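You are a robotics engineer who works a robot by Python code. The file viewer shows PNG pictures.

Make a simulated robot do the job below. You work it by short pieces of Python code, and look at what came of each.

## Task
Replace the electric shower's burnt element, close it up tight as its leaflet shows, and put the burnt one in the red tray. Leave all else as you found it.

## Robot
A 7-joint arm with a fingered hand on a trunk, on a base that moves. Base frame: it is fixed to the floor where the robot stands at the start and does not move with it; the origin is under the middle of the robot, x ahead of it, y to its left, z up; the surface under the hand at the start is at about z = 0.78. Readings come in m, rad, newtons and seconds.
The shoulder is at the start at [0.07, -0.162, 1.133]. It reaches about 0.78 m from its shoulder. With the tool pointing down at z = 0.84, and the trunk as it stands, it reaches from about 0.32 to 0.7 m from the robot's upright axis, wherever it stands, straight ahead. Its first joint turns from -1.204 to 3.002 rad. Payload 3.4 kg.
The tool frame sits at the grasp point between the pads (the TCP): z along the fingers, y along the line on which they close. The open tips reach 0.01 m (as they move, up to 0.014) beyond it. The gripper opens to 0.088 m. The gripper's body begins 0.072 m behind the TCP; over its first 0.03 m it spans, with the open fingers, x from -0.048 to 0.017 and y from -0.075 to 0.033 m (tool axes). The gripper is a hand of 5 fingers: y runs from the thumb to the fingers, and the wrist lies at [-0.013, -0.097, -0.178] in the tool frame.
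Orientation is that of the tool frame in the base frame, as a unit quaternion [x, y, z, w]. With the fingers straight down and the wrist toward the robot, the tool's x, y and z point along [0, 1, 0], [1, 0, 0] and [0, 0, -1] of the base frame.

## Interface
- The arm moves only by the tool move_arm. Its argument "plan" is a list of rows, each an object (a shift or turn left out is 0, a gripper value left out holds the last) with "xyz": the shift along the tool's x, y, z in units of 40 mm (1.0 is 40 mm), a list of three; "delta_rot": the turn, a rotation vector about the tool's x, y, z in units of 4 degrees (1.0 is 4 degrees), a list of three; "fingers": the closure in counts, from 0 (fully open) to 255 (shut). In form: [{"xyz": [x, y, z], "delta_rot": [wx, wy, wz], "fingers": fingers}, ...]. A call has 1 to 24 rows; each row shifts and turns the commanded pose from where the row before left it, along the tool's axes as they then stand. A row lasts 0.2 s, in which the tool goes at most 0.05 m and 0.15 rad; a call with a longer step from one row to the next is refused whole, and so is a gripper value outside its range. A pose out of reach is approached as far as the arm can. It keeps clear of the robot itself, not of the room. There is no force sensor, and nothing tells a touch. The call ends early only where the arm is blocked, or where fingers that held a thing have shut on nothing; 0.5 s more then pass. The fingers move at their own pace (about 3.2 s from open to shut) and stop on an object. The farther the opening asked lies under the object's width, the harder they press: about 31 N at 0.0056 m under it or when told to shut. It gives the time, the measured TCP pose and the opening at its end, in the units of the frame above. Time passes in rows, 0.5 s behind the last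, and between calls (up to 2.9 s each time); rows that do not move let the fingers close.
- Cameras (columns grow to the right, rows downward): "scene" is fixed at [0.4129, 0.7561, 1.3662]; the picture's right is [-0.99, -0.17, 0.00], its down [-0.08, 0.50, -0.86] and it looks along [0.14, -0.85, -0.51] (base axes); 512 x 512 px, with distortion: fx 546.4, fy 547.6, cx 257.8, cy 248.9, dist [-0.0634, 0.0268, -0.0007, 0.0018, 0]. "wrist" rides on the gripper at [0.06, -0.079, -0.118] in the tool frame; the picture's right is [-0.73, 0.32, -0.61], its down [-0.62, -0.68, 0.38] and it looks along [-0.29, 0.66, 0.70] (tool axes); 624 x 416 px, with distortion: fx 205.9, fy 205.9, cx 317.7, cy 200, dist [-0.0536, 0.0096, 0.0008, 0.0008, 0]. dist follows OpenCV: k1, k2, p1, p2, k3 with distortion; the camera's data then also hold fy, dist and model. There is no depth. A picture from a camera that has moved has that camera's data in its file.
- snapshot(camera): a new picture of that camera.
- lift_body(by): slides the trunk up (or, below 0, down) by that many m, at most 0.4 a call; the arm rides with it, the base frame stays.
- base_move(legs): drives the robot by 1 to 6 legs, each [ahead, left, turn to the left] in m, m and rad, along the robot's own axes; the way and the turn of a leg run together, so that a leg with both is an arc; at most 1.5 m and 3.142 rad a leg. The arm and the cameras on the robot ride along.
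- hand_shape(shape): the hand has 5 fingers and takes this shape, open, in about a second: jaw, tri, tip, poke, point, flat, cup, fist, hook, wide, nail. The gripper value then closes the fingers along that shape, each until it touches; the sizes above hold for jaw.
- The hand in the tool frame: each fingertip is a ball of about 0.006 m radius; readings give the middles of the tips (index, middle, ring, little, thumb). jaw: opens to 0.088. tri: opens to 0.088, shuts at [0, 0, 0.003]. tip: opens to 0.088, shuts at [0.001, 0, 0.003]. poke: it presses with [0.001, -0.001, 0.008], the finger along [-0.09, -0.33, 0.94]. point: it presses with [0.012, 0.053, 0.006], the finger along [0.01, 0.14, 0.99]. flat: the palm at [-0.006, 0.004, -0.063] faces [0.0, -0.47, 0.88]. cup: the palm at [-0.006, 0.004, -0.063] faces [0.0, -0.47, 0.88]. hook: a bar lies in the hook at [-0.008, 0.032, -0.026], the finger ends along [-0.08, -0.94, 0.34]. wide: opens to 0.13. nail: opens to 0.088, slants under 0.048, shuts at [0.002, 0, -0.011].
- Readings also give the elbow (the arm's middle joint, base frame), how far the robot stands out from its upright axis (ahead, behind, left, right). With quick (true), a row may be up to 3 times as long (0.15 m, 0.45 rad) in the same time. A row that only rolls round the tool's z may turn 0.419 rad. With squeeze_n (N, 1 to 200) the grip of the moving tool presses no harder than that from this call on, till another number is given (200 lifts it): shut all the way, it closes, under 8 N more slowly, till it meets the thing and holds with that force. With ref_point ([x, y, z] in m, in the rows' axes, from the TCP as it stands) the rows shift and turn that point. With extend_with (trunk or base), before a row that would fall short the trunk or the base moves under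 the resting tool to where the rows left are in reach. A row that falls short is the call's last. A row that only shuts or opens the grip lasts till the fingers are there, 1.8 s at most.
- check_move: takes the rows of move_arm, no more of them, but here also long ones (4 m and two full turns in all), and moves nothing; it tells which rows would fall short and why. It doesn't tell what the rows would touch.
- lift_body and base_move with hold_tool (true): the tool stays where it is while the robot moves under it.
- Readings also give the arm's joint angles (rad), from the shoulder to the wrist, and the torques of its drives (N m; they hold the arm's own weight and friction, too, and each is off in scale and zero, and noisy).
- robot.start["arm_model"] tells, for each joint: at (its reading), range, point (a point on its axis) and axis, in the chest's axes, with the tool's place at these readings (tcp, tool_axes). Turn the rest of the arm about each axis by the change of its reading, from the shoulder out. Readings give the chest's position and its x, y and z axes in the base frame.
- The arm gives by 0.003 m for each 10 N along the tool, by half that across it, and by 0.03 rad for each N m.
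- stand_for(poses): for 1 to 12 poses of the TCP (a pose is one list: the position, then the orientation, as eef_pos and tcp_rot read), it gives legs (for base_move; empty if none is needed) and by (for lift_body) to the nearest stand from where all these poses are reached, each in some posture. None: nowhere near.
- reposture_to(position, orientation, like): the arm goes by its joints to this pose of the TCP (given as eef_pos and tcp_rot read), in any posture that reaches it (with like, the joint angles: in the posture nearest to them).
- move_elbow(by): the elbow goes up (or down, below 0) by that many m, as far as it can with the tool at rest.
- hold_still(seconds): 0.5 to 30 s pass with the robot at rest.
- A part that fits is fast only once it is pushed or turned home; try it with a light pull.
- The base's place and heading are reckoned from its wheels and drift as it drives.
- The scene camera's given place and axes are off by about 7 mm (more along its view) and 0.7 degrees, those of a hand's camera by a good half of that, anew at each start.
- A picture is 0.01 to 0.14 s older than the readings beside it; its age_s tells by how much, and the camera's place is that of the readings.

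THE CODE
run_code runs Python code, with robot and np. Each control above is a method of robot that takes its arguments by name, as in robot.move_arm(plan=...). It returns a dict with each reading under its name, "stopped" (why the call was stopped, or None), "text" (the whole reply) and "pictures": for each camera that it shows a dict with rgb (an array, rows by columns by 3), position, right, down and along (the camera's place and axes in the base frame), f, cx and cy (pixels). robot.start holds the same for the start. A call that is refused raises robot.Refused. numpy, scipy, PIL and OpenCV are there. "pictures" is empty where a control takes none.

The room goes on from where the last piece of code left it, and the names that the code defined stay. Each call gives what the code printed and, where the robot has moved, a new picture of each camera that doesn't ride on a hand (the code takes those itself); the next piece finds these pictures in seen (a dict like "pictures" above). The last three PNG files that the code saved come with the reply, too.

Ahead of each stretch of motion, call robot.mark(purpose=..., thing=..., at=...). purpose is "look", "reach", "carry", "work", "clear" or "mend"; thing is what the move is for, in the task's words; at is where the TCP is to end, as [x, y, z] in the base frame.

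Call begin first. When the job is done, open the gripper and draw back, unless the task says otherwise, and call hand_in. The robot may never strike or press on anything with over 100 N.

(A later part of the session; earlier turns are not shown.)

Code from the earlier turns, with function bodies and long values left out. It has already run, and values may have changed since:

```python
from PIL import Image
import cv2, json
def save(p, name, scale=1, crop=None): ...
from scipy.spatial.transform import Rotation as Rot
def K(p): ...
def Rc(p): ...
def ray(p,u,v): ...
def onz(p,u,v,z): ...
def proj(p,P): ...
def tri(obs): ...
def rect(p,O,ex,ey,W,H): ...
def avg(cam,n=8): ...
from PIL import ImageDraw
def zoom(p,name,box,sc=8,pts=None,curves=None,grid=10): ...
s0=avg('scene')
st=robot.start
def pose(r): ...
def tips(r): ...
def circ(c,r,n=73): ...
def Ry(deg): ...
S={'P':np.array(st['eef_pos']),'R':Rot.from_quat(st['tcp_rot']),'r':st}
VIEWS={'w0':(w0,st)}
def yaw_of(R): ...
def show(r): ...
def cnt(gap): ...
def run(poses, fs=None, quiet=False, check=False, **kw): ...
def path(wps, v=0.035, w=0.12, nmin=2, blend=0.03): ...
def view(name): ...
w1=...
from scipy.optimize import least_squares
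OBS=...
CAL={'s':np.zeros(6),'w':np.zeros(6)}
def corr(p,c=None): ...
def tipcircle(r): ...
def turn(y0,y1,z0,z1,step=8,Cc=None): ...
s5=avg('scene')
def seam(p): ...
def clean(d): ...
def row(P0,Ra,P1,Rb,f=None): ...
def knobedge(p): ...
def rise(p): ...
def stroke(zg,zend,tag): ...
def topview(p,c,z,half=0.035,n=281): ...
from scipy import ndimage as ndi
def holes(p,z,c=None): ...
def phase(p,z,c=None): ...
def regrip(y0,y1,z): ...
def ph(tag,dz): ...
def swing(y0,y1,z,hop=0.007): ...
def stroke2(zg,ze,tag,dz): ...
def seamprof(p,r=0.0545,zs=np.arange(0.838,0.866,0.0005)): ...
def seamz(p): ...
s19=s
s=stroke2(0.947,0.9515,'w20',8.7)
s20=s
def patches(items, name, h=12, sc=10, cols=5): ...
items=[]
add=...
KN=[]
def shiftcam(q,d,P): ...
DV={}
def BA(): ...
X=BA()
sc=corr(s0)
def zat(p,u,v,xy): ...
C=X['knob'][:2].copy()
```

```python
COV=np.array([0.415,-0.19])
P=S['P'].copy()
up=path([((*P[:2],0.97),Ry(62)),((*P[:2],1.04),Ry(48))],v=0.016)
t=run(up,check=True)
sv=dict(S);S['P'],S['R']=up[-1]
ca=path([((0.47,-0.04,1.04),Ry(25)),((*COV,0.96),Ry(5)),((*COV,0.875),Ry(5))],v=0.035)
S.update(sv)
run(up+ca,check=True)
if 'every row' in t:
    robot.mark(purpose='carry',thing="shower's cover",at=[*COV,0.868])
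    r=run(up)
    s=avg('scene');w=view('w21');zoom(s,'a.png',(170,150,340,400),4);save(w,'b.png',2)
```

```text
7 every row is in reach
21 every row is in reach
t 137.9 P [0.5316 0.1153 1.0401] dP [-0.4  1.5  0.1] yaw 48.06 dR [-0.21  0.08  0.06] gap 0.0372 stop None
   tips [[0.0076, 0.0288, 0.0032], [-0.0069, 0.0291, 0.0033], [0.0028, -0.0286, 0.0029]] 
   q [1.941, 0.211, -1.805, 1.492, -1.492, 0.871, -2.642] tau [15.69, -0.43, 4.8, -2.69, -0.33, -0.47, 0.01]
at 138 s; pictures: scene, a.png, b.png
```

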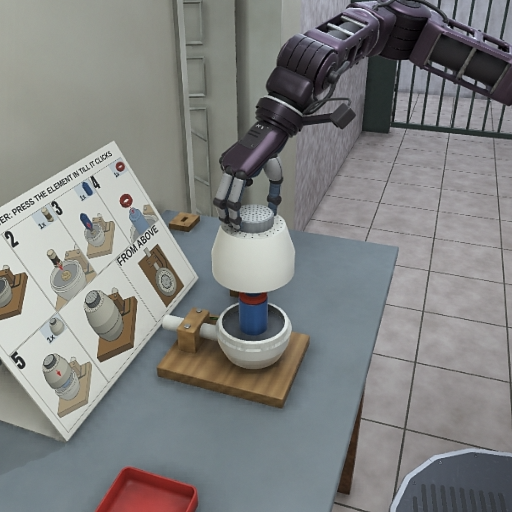

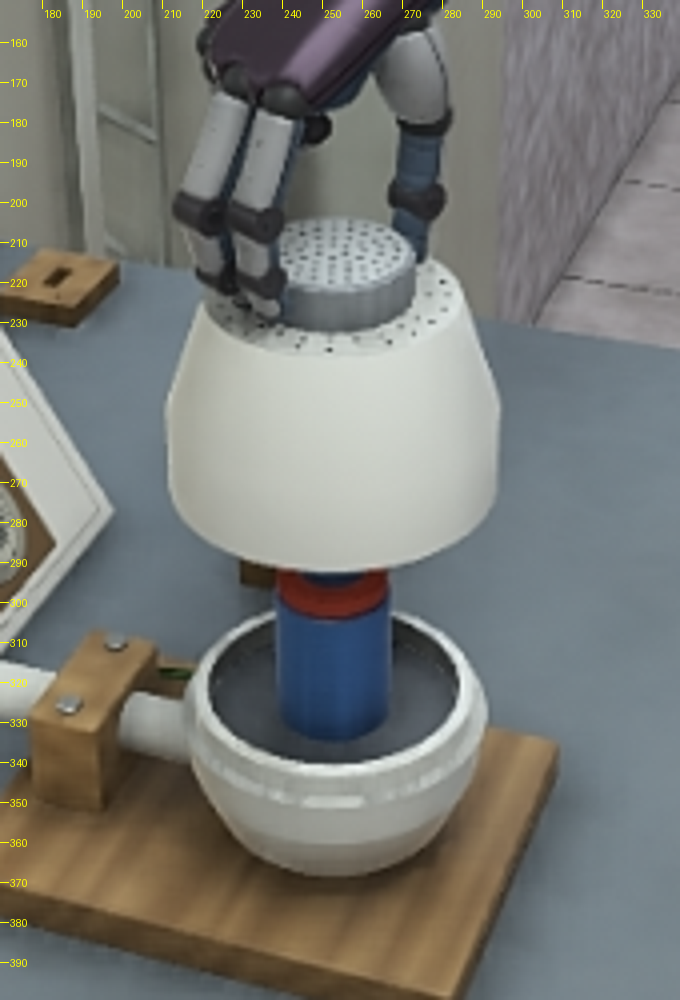

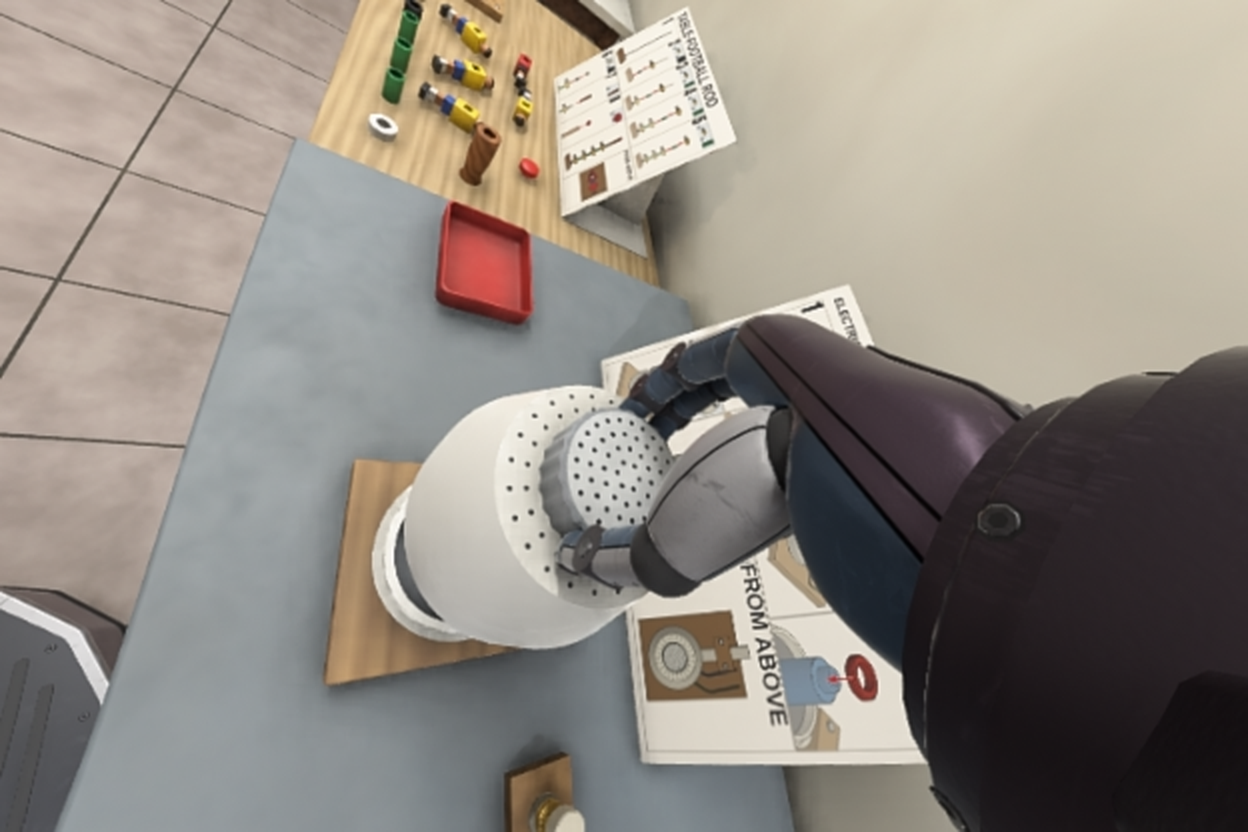

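```python
ca=path([((0.47,-0.04,1.04),Ry(25)),((*COV,0.96),Ry(5)),((*COV,0.885),Ry(5))],v=0.03)
ca+=[(np.array([*COV,z]),Ry(5)) for z in (0.876,0.871,0.8685)]
assert 'every row' in run(ca,check=True)
r=run(ca)
s=avg('scene');w=view('w22');sc=corr(s);s22=s
zoom(s,'a.png',(200,260,310,380),8)
zoom(sc,'b.png',(280,170,390,290),7,curves=[proj(sc,circ([*COV,0.7815],0.0555))]);save(w,'c.png',2)
```

```text
18 every row is in reach
t 142.1 P [ 0.4148 -0.1904  0.8702] dP [-0.2 -0.4  1.7] yaw 5.19 dR [0.08 0.08 0.19] gap 0.0369 stop None
   tips [[0.0077, 0.0291, 0.0024], [-0.0069, 0.0291, 0.0033], [-0.0002, -0.0289, 0.0034]] 
   q [1.733, 1.152, -2.136, 2.386, -2.524, 1.068, -1.682] tau [9.57, -2.05, 4.47, 0.71, -0.52, -0.07, -0.02]
at 142 s; pictures: scene, a.png, b.png, c.png
```

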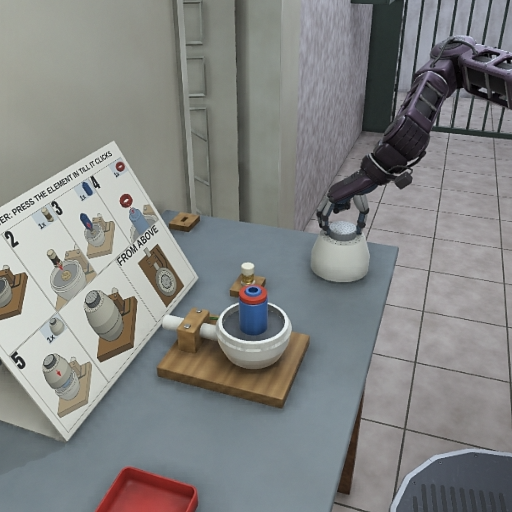

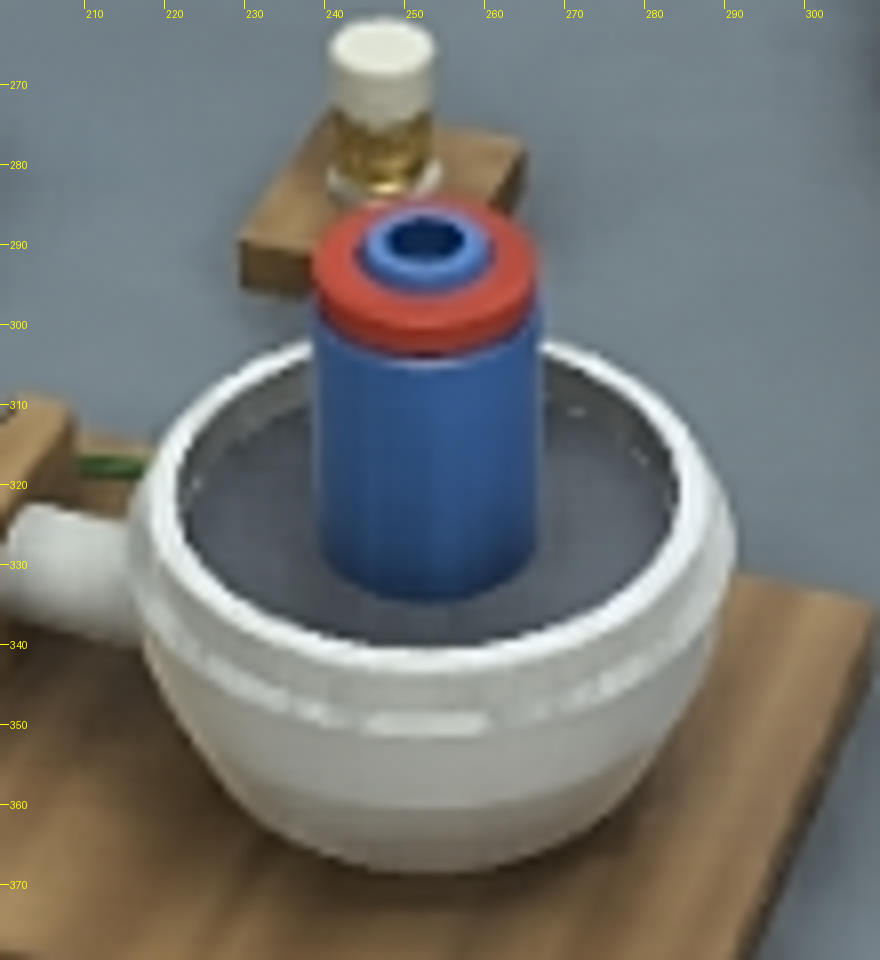

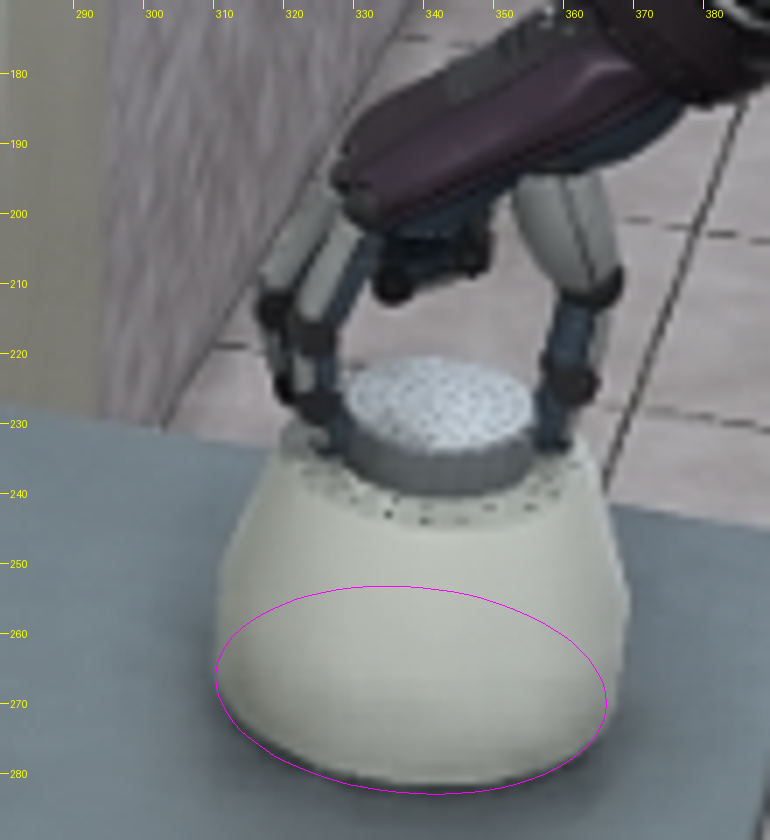

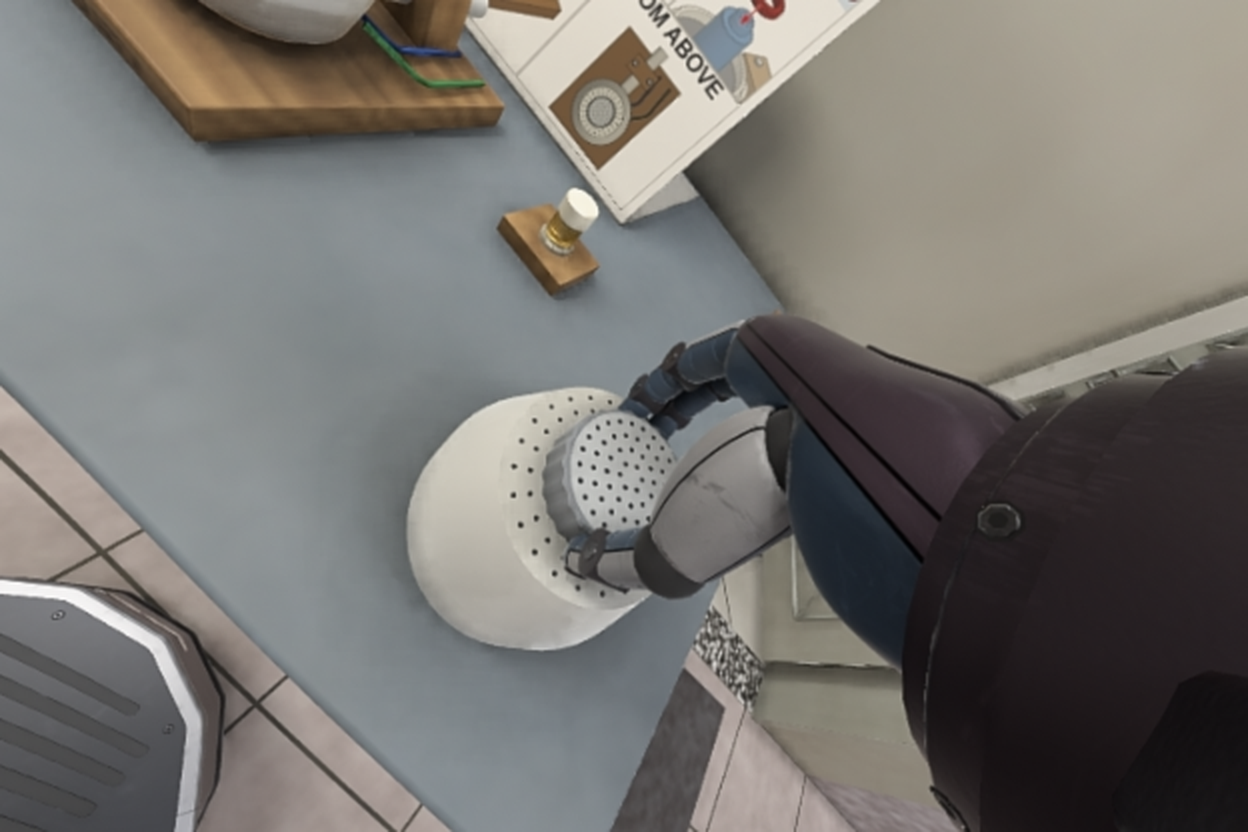

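```python
AM=st['arm_model']
def fk(q):
    T=np.eye(4);ax=[];pt=[]
    for i in range(7):
        a=np.array(AM['axis'][i]);p=np.array(AM['point'][i])
        ax.append(T[:3,:3]@a);pt.append(T[:3,:3]@p+T[:3,3])
        M=np.eye(4);M[:3,:3]=Rot.from_rotvec(a*(q[i]-AM['at'][i])).as_matrix();M[:3,3]=p-M[:3,:3]@p;T=T@M
    return T[:3,:3]@np.array(AM['tcp'])+T[:3,3],np.array(ax),np.array(pt)
def dF(ra,rb):
    # change of the force that the hand exerts, from ra to rb
    P,ax,pt=fk(rb['joint angles']);J=np.cross(ax,P-pt);w=1/np.array([.7,.6,.4,.4,.15,.15,.1])
    dt=np.array(rb['joint torques'])-np.array(ra['joint torques'])
    return np.linalg.lstsq(J*w[:,None],dt*w,rcond=None)[0].round(1)
ra=S['r']
r=run([(np.array([*COV,0.867]),Ry(5))]);print(dF(ra,r))
robot.mark(purpose='clear',thing="shower's cover",at=[*COV,0.867])
r=run([(S['P'],S['R'])],cnt(0.074));print(dF(ra,r))
w=view('w23');print(phase(w,0.7815+0.0905,COV))
s=avg('scene');sc=corr(s);s23=s
cs=[circ([*C,0.8645],0.0505),circ([*C,0.8645],0.047),circ([*C,0.853],0.0205),circ([*C,0.911],0.0205),circ([*C,0.916],0.020),circ([*C,0.921],0.011)]
zoom(sc,'a.png',(200,260,310,380),9,curves=[proj(sc,c) for c in cs])
zoom(sc,'b.png',(280,170,390,290),7,curves=[proj(sc,circ([*COV,0.7815],0.0555))])
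zoom(w,'c.png',(240,85,310,155),12)
```

```text
t 143.1 P [ 0.4153 -0.1881  0.8677] dP [0.3 1.9 0.7] yaw 5.19 dR [0.08 0.08 0.19] gap 0.0369 stop None
   tips [[0.0077, 0.0291, 0.0024], [-0.0069, 0.0291, 0.0033], [-0.0002, -0.0289, 0.0034]] 
   q [1.728, 1.15, -2.136, 2.384, -2.529, 1.066, -1.681] tau [9.7, -2.36, 4.23, 0.25, -0.49, -0.13, -0.07]
[ 1.2  0.4 -1.9]
t 144.7 P [ 0.4153 -0.1882  0.868 ] dP [0.3 1.8 1. ] yaw 5.19 dR [ 0.08 -0.08  0.19] gap 0.0746 stop None
   tips [[0.007, 0.0433, 0.0041], [-0.0075, 0.044, 0.0027], [0.0004, -0.0441, 0.0027]] 
   q [1.73, 1.15, -2.136, 2.384, -2.527, 1.068, -1.682] tau [8.68, -2.35, 4.04, 0.21, -0.55, -0.13, 0.02]
[ 2.1  0.8 -3.6]
(array([ 0.413 , -0.1882]), np.float64(0.004778110952240305), np.float64(59.57047067517219))
at 145 s; pictures: scene, a.png, b.png, c.png
```

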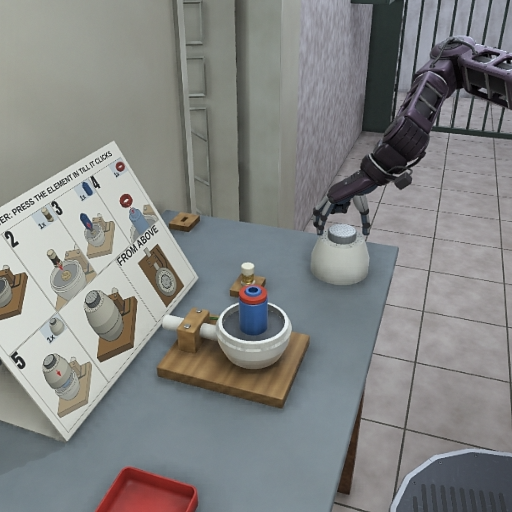

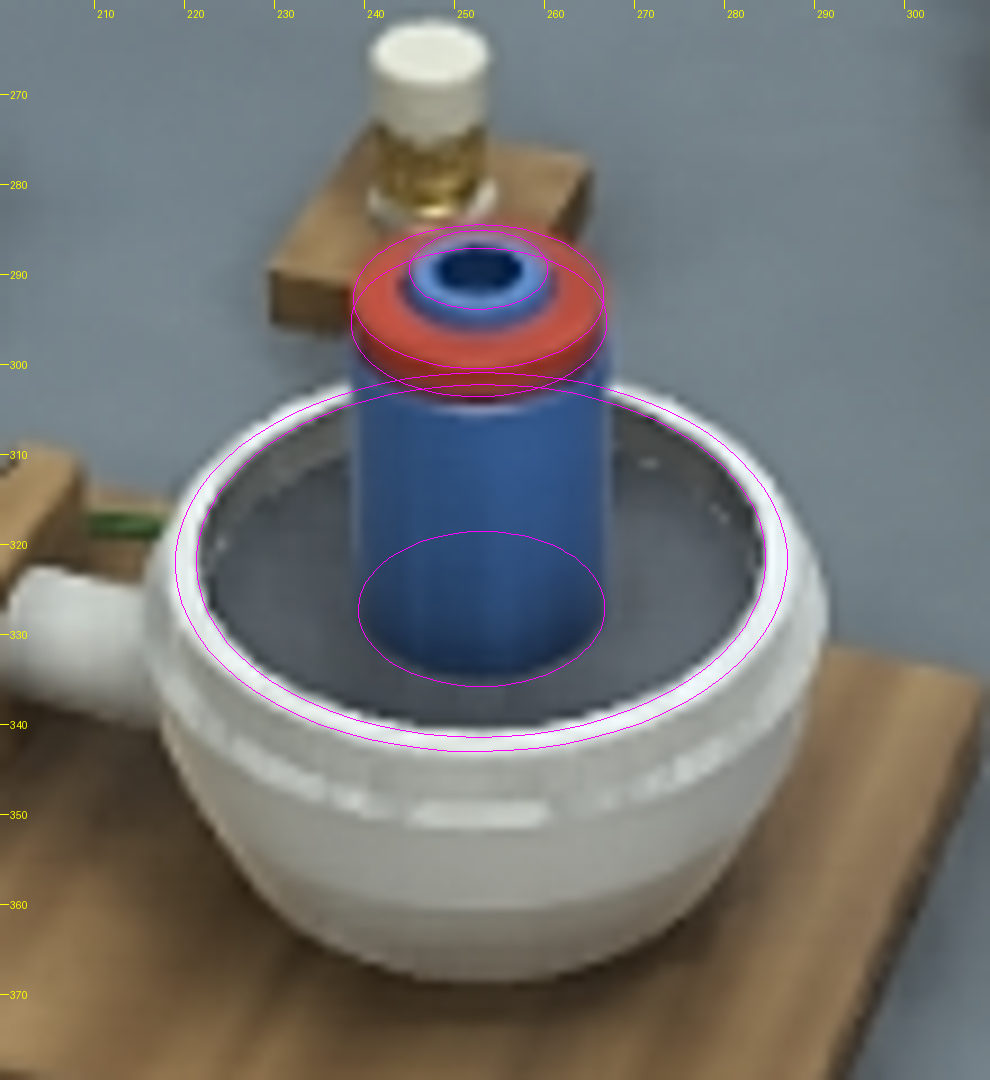

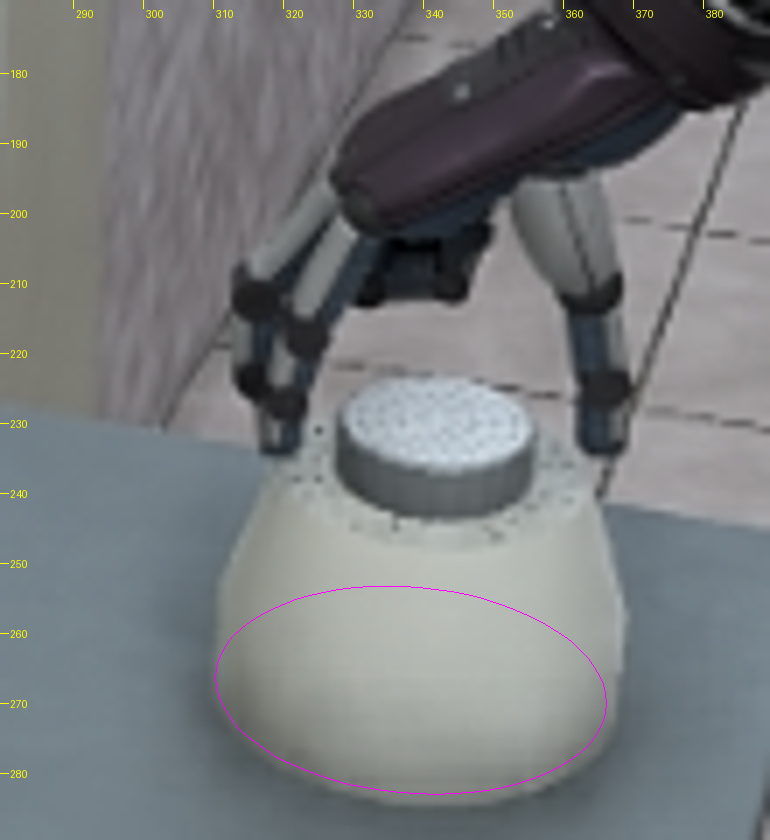

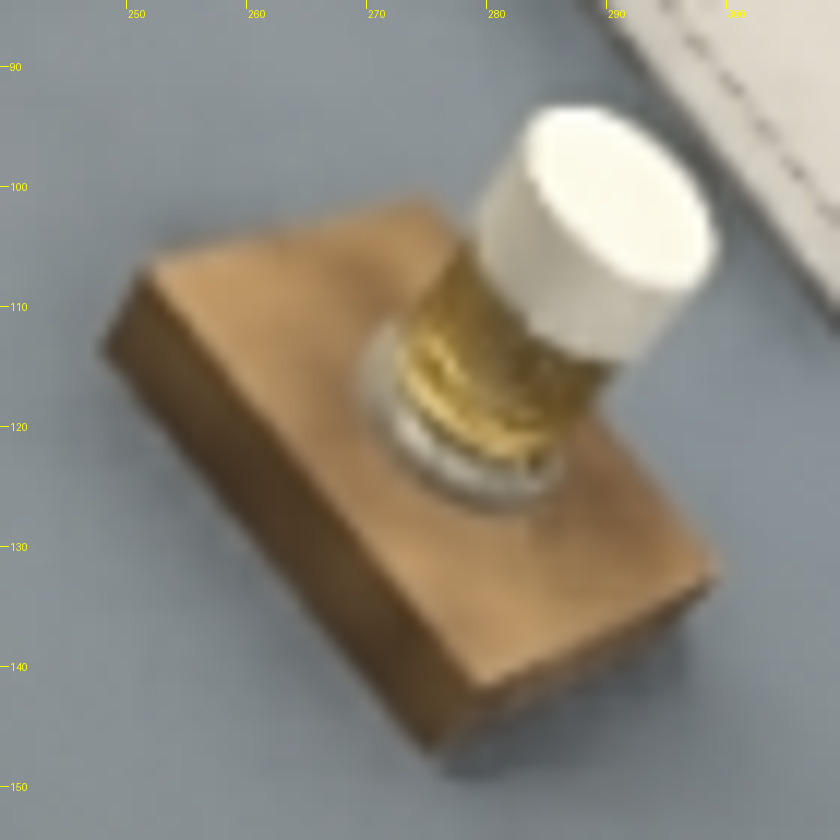

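```python
w23=VIEWS['w23'][0];w21=VIEWS['w21'][0]
cc=phase(w23,0.868,COV);print(cc)
OBS['knobT']={'w23':tuple(proj(corr(w23),[*cc[0],0.868])[0]),'s':(341.9,229.9)}
OBS['el']['w23']=(291.3,101.0)
OBS['hFL']={'w0':(224.8,245.8),'w23':(274.9,100.5),'s':(229.25,289.3)}
OBS['hFR']={'w0':(246.5,266.5),'w23':(299.9,132)}
OBS['hNR']={'w0':(229,286.5),'w23':(279.75,142),'s':(265.5,277.4)}
OBS['hNL']={'w0':(205.3,265.3),'w23':(251.4,106.7)}
items=[]
for k,ns in [('w23',['bNR','bFR','lBR','el']),('w21',['bNL','bNR','lBR','lBL'])]:
    for n in ns: items.append((k+' '+n,VIEWS[k][0],proj(corr(VIEWS[k][0]),X[n])[0]))
patches(items,'a.png',cols=4)
for it in items: print(it[0],it[2].round(1))
```

```text
(array([ 0.4157, -0.1899]), np.float64(0.004976836868246575), np.float64(58.616667566550895))
w23 bNR [89.2 51.7]
w23 bFR [251.   51.5]
w23 lBR [309.7 109.6]
w23 el [289.9  99.4]
w21 bNL [176.7 228.6]
w21 bNR [161.5 342.1]
w21 lBR [320.2 380.6]
w21 lBL [300.1 179.9]
at 145 s; pictures: a.png
```

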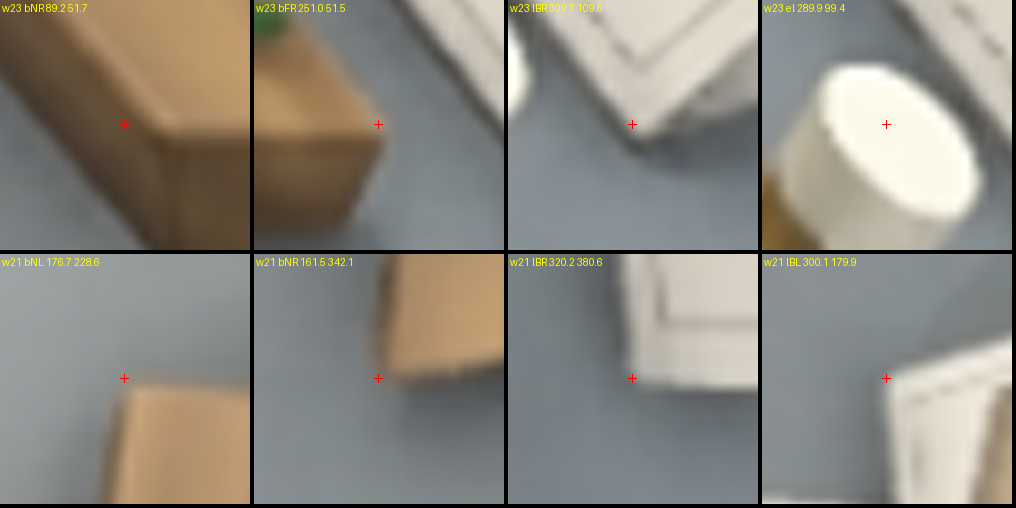

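```python
add={'w23':{'bNR':(93.6,52.7),'bFR':(252.1,51.9),'lBR':(310.3,111.2)},'w21':{'bNL':(177.1,229.0),'bNR':(162.4,342.2),'lBR':(320.1,381.3),'lBL':(300.0,179.6)}}
for k in add:
    for n in add[k]: OBS[n][k]=add[k][n]
X=BA();C=X['knob'][:2].copy();sc=corr(s23)
print('table',zat(sc,282,407.5,X['bNL'][:2]),zat(sc,157.5,375.7,X['bFL'][:2]),zat(sc,229.5,295.75,X['hFL'][:2]),'seam',seamz(s0))
YS=20
robot.mark(purpose='reach',thing='blue sleeve with its red ring',at=[*C,0.894])
ps=path([((*COV,0.93),Ry(5)),((0.49,0.0,0.975),Ry(15)),((*C,0.95),Ry(YS))],v=0.035)
assert 'every row' in run(ps,check=True)
r=run(ps,[cnt(0.074)]*3+[cnt(0.06)]*(len(ps)-3))
w=view('w24');q=corr(w);dz=X['knob'][2]-0.9431
cs=[circ([*C,0.8645+dz],0.0505),circ([*C,0.854+dz],0.0205),circ([*C,0.910+dz],0.0205),circ([*C,0.916+dz],0.020),circ([*C,0.921+dz],0.011)]
zoom(q,'a.png',(200,170,350,310),7,curves=[proj(q,c) for c in cs])
```

```text
{'s': array([ 0.0028, -0.0037,  0.0063,  0.0017, -0.0076, -0.0012]), 'w': array([ 0.002 , -0.0001,  0.0008,  0.0018,  0.0031, -0.0008])} 0.0011708944253818756 rms 0.5351984540038434 sd [0.0028 0.0027 0.0031 0.003  0.0034 0.0026 0.001  0.0007 0.0012 0.0023
 0.0025 0.0022 0.0014]
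knob [0.5326 0.1136 0.943 ] [0.0002 0.0003 0.0015]
scL [0.6347 0.1182 0.8449] [0.0006 0.0006 0.0018]
scR [0.6277 0.077  0.845 ] [0.0006 0.0006 0.0018]
bFL [0.6716 0.1663 0.7987] [0.0007 0.0006 0.0017]
bFR [0.6481 0.0194 0.799 ] [0.0008 0.0007 0.0017]
bNL [0.4759 0.1982 0.7988] [0.0005 0.0005 0.0017]
bNR [0.4525 0.0508 0.7987] [0.0005 0.0006 0.0017]
lBR [ 0.6814 -0.1035  0.7848] [0.0011 0.001  0.0019]
lTR [ 0.829  -0.1269  1.0446] [0.0016 0.0015 0.0018]
lBL [0.7497 0.3108 0.784 ] [0.0012 0.001  0.002 ]
el [ 0.5805 -0.0866  0.8324] [0.0008 0.0008 0.0017]
knobT [ 0.4151 -0.1892  0.8677] [0.0012 0.0013 0.0021]
hFL [ 0.6098 -0.0606  0.7937] [0.0009 0.0008 0.0019]
hFR [ 0.5988 -0.12    0.7949] [0.0013 0.0009 0.0021]
hNR [ 0.5508 -0.112   0.7936] [0.001  0.0009 0.0019]
hNL [ 0.5607 -0.053   0.7934] [0.001  0.0008 0.002 ]
{'w0': array([ 0.0003, -0.0003,  0.0008, -0.    , -0.0003, -0.0003]), 'w1': array([-0.0003, -0.0001,  0.0004, -0.0008,  0.0004, -0.001 ]), 'w2': array([ 0.0007, -0.0014, -0.0001, -0.0002,  0.0008, -0.0003]), 'w4': array([-0.0001, -0.0004, -0.0003,  0.001 ,  0.0004, -0.0006]), 'w5': array([-0.0011,  0.0004, -0.001 ,  0.0005, -0.0001,  0.0036]), 'w21': array([-0.0002,  0.0002,  0.0001,  0.0001,  0.0004, -0.0003]), 'w23': array([-0.0007,  0.0008,  0.    ,  0.    , -0.0008,  0.0008])}
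table [0.4758 0.1982 0.7819] [0.6721 0.1664 0.7807] [ 0.6099 -0.0606  0.7795] seam 0.8524290404013729
13 every row is in reach
t 147.9 P [0.5328 0.1143 0.9519] dP [0.1767 0.7243 1.9   ] yaw 19.79 dR [-0.15  0.38 -0.21] gap 0.0617 stop None
   tips [[0.0065, 0.0345, 0.0037], [-0.0065, 0.0361, 0.0025], [-0.0004, -0.0369, 0.0025]] 
   q [1.775, 0.129, -1.847, 1.581, -2.0, 1.068, -1.85] tau [15.69, -0.01, 4.99, -1.35, -0.58, -0.15, 0.01]
at 148 s; pictures: scene, a.png
```

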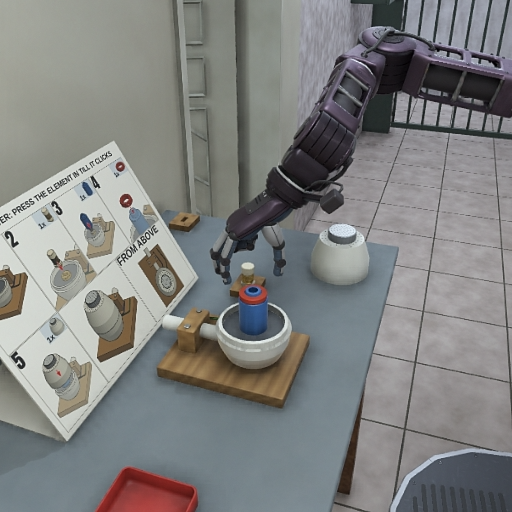

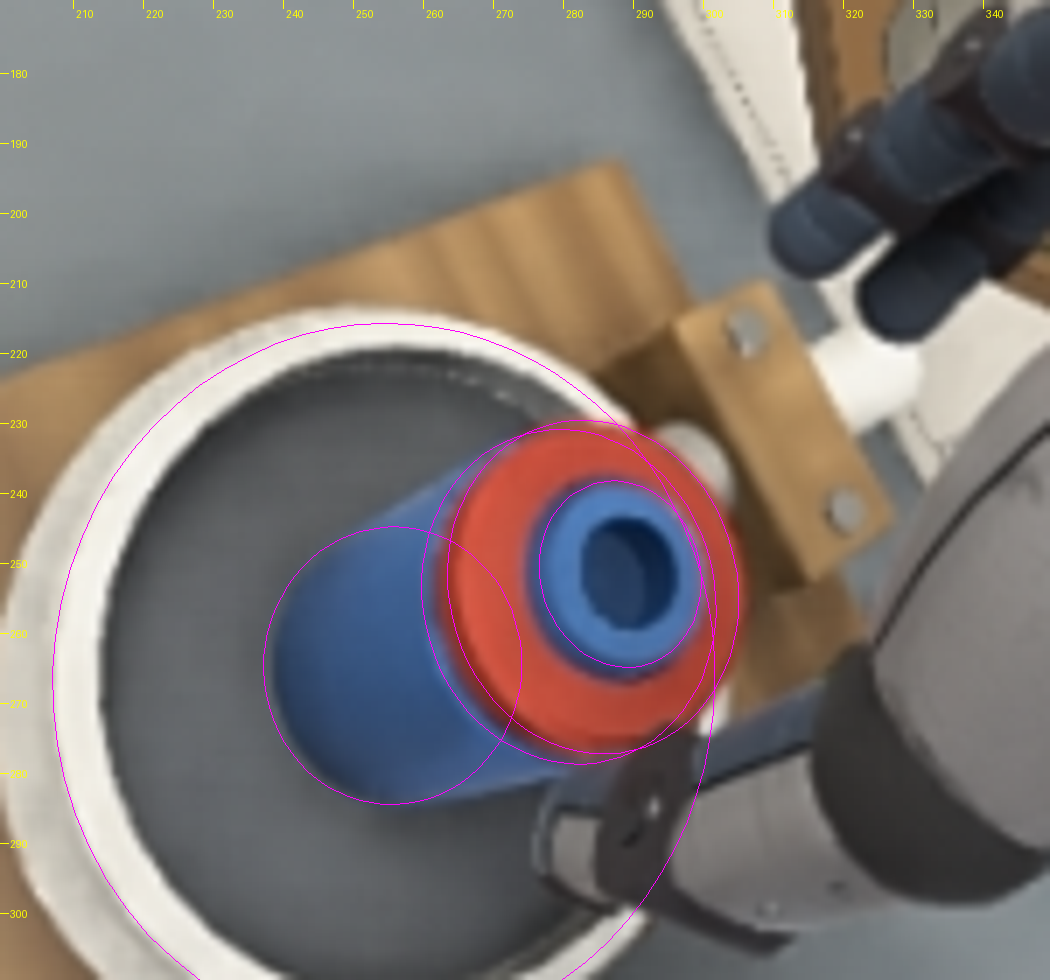

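```python
ZS=0.899
ps=path([((*C,ZS),Ry(YS))],v=0.02)
r=run(ps+[ps[-1]],[cnt(0.058)]*len(ps)+[255],squeeze_n=15);print(tipcircle(r))
w=view('w25');q=corr(w);s=avg('scene');s25=s
zoom(q,'a.png',(230,160,380,310),6,curves=[proj(q,c) for c in cs])
zoom(s,'b.png',(200,240,310,360),8)
```

```text
t 151.1 P [0.5344 0.1149 0.8994] dP [1.7767 1.3243 0.4   ] yaw 19.79 dR [-0.22  0.29 -0.21] gap 0.0333 stop None
   tips [[0.0066, 0.0197, 0.0027], [-0.0066, 0.0204, 0.0022], [-0.0005, -0.0278, 0.003]] 
   q [1.677, 0.115, -1.904, 1.56, -2.121, 1.018, -1.789] tau [15.97, -0.37, 4.87, -1.32, -0.49, -0.07, 0.0]
(array([-0.0012, -0.0034]), np.float64(0.024403182917673925), array([0.5316, 0.1126, 0.8994]))
at 151 s; pictures: scene, a.png, b.png
```

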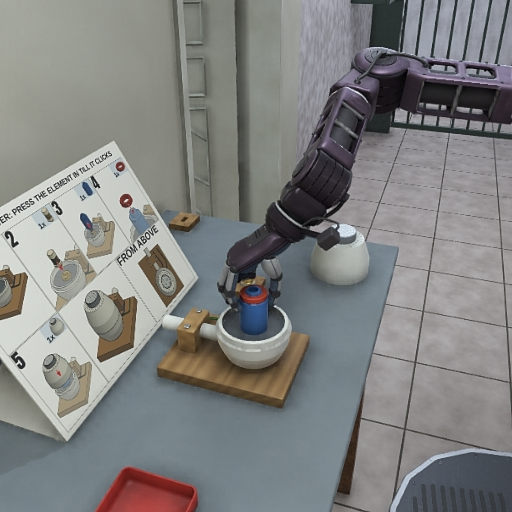

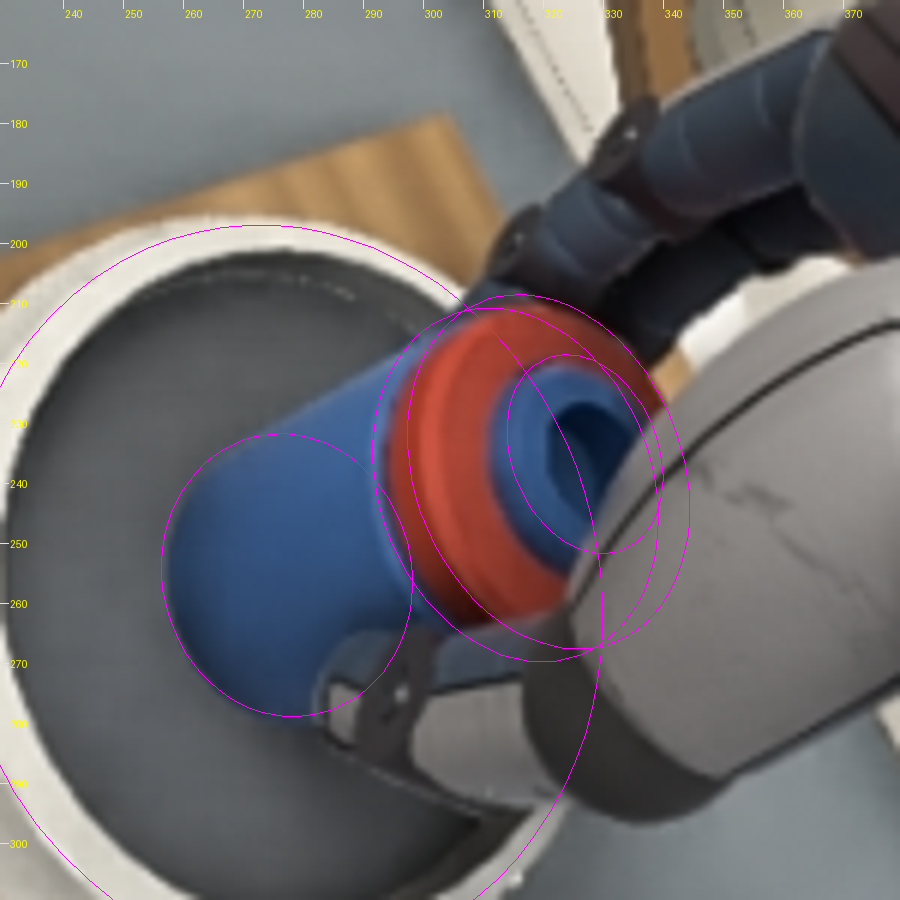

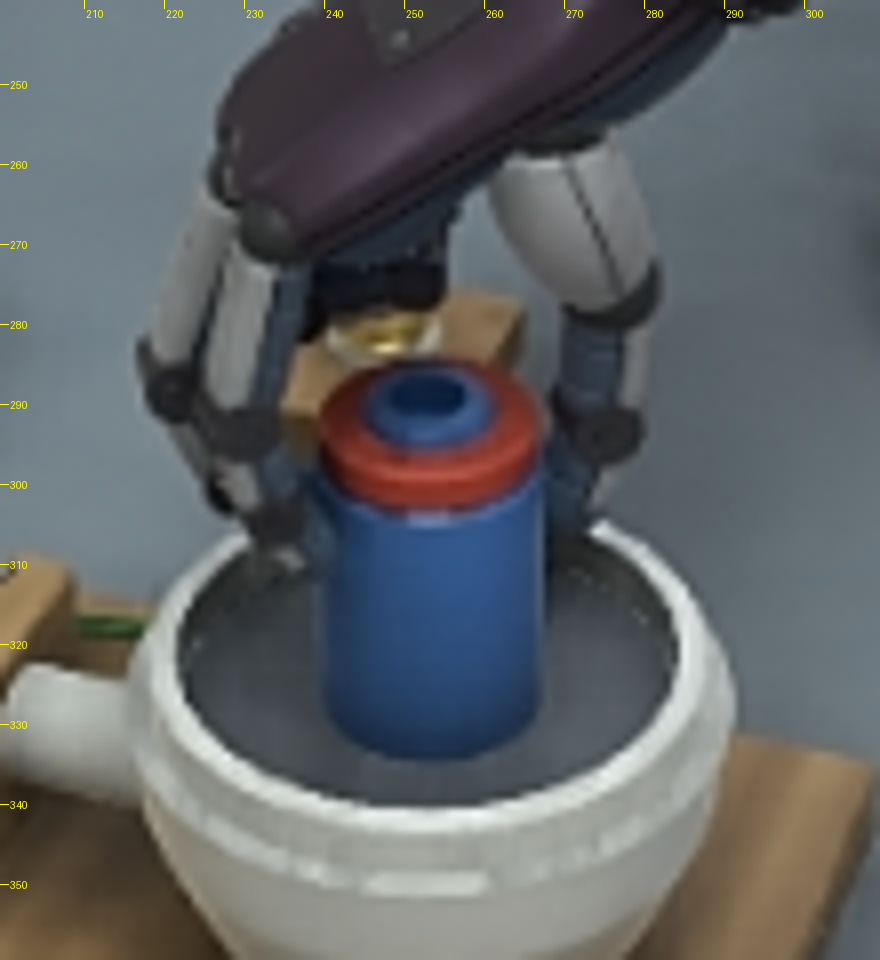

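```python
SLV=np.array([0.445,-0.035])
robot.mark(purpose='carry',thing='blue sleeve with its red ring',at=[*SLV,0.825])
ra=S['r']
r=run([(np.array([*C,ZS+d]),Ry(YS)) for d in (0.002,0.005,0.008)]);print(dF(ra,r))
w=view('w26');q=corr(w);s=avg('scene')
zoom(q,'a.png',(230,160,380,310),6)
zoom(s,'b.png',(200,240,310,360),8)
```

```text
t 152.2 P [0.5339 0.114  0.9073] dP [1.2767 0.4243 0.3   ] yaw 19.79 dR [-0.22  0.29 -0.21] gap 0.0329 stop None
   tips [[0.0066, 0.0197, 0.0027], [-0.0066, 0.0204, 0.0022], [-0.0004, -0.0265, 0.0017]] 
   q [1.691, 0.119, -1.895, 1.569, -2.105, 1.026, -1.794] tau [15.55, -0.61, 4.95, -1.56, -0.46, -0.08, -0.02]
[ 0.3  0.3 -0.5]
at 152 s; pictures: scene, a.png, b.png
```

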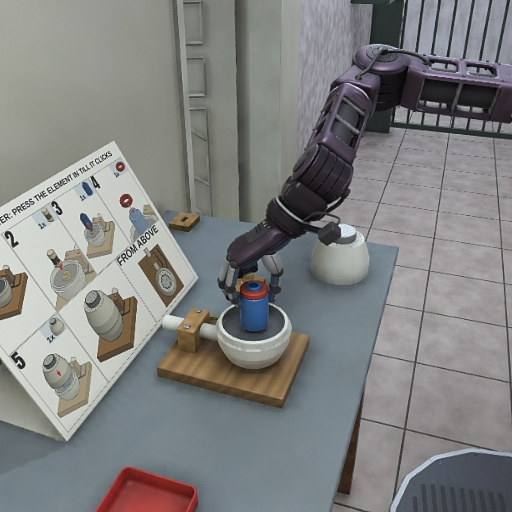

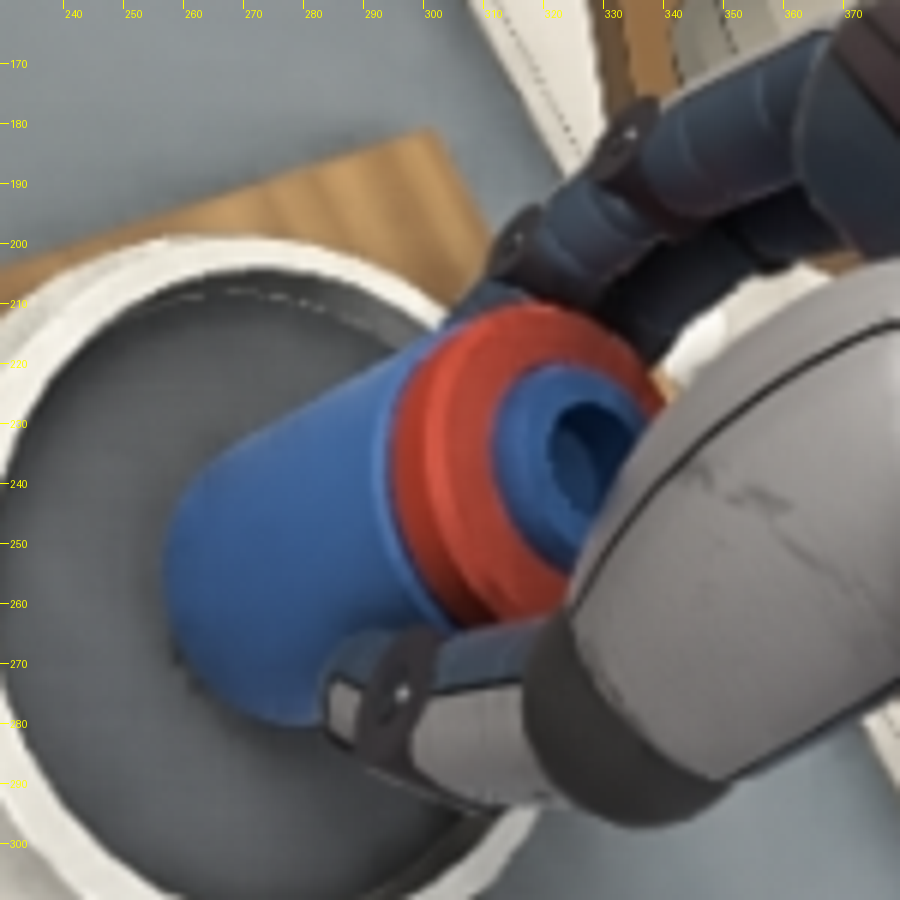

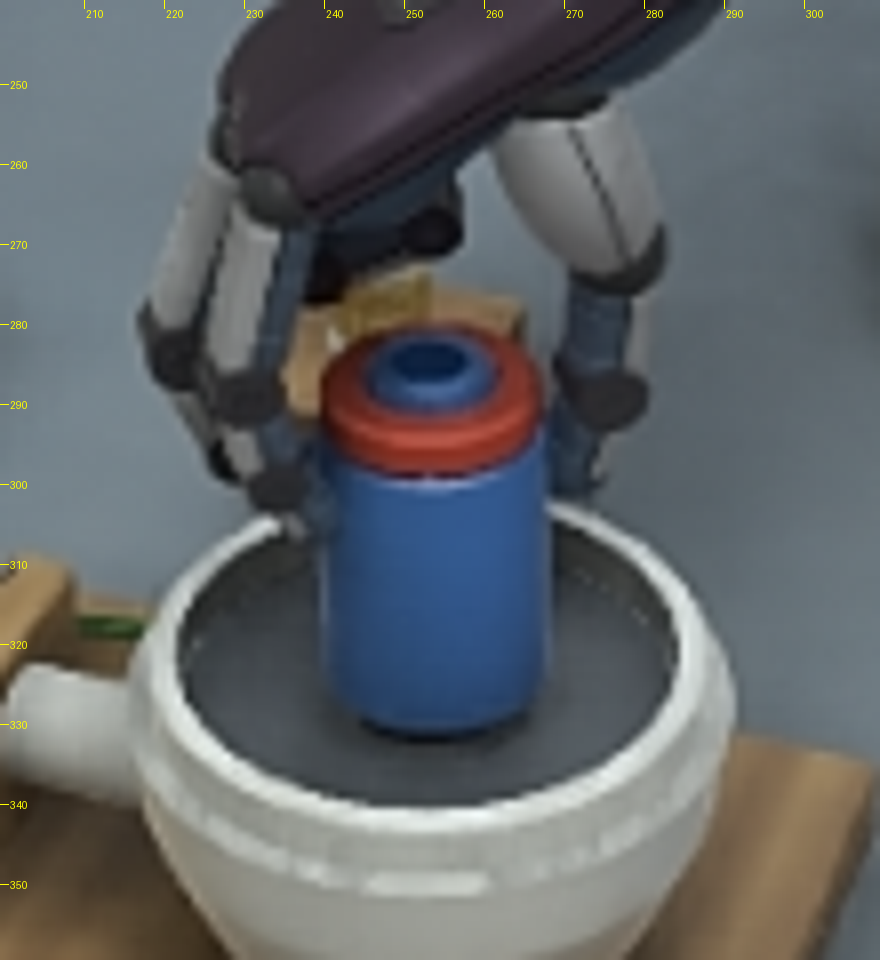

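```python
C1=C+[0.001,0.0003]
ps=[(np.array([*C1,z]),Ry(YS)) for z in (0.913,0.923,0.935,0.948,0.961)]
sv=dict(S);S['P'],S['R']=ps[-1]
ps+=path([((*C1,0.985),Ry(YS)),((*SLV,0.955),Ry(YS)),((*SLV,0.838),Ry(YS))],v=0.024,blend=0.02)
S.update(sv)
assert 'every row' in run(ps,check=True)
r=run(ps)
w=view('w27');q=corr(w);s=avg('scene');sc=corr(s);s27=s
P,R=pose(r);cb=S['P']+R.apply([-0.0005,-0.002,0])
cs2=[circ(cb+[0,0,d],0.0208) for d in (-0.045,0.011)]
zoom(sc,'a.png',(270,210,380,330),8,curves=[proj(sc,c) for c in cs2])
zoom(s,'b.png',(210,280,300,360),11)
save(w,'c.png',2)
```

```text
20 every row is in reach
t 156.6 P [ 0.445  -0.0332  0.8378] dP [ 0.   1.8 -0.2] yaw 19.95 dR [-0.22  0.29 -0.05] gap 0.0331 stop None
   tips [[0.0066, 0.0197, 0.0027], [-0.0066, 0.0204, 0.0022], [-0.0005, -0.028, 0.0019]] 
   q [1.571, 0.609, -2.035, 2.159, -2.545, 1.084, -1.581] tau [12.7, -0.43, 4.43, 0.36, -0.59, -0.03, 0.06]
at 157 s; pictures: scene, a.png, b.png, c.png
```

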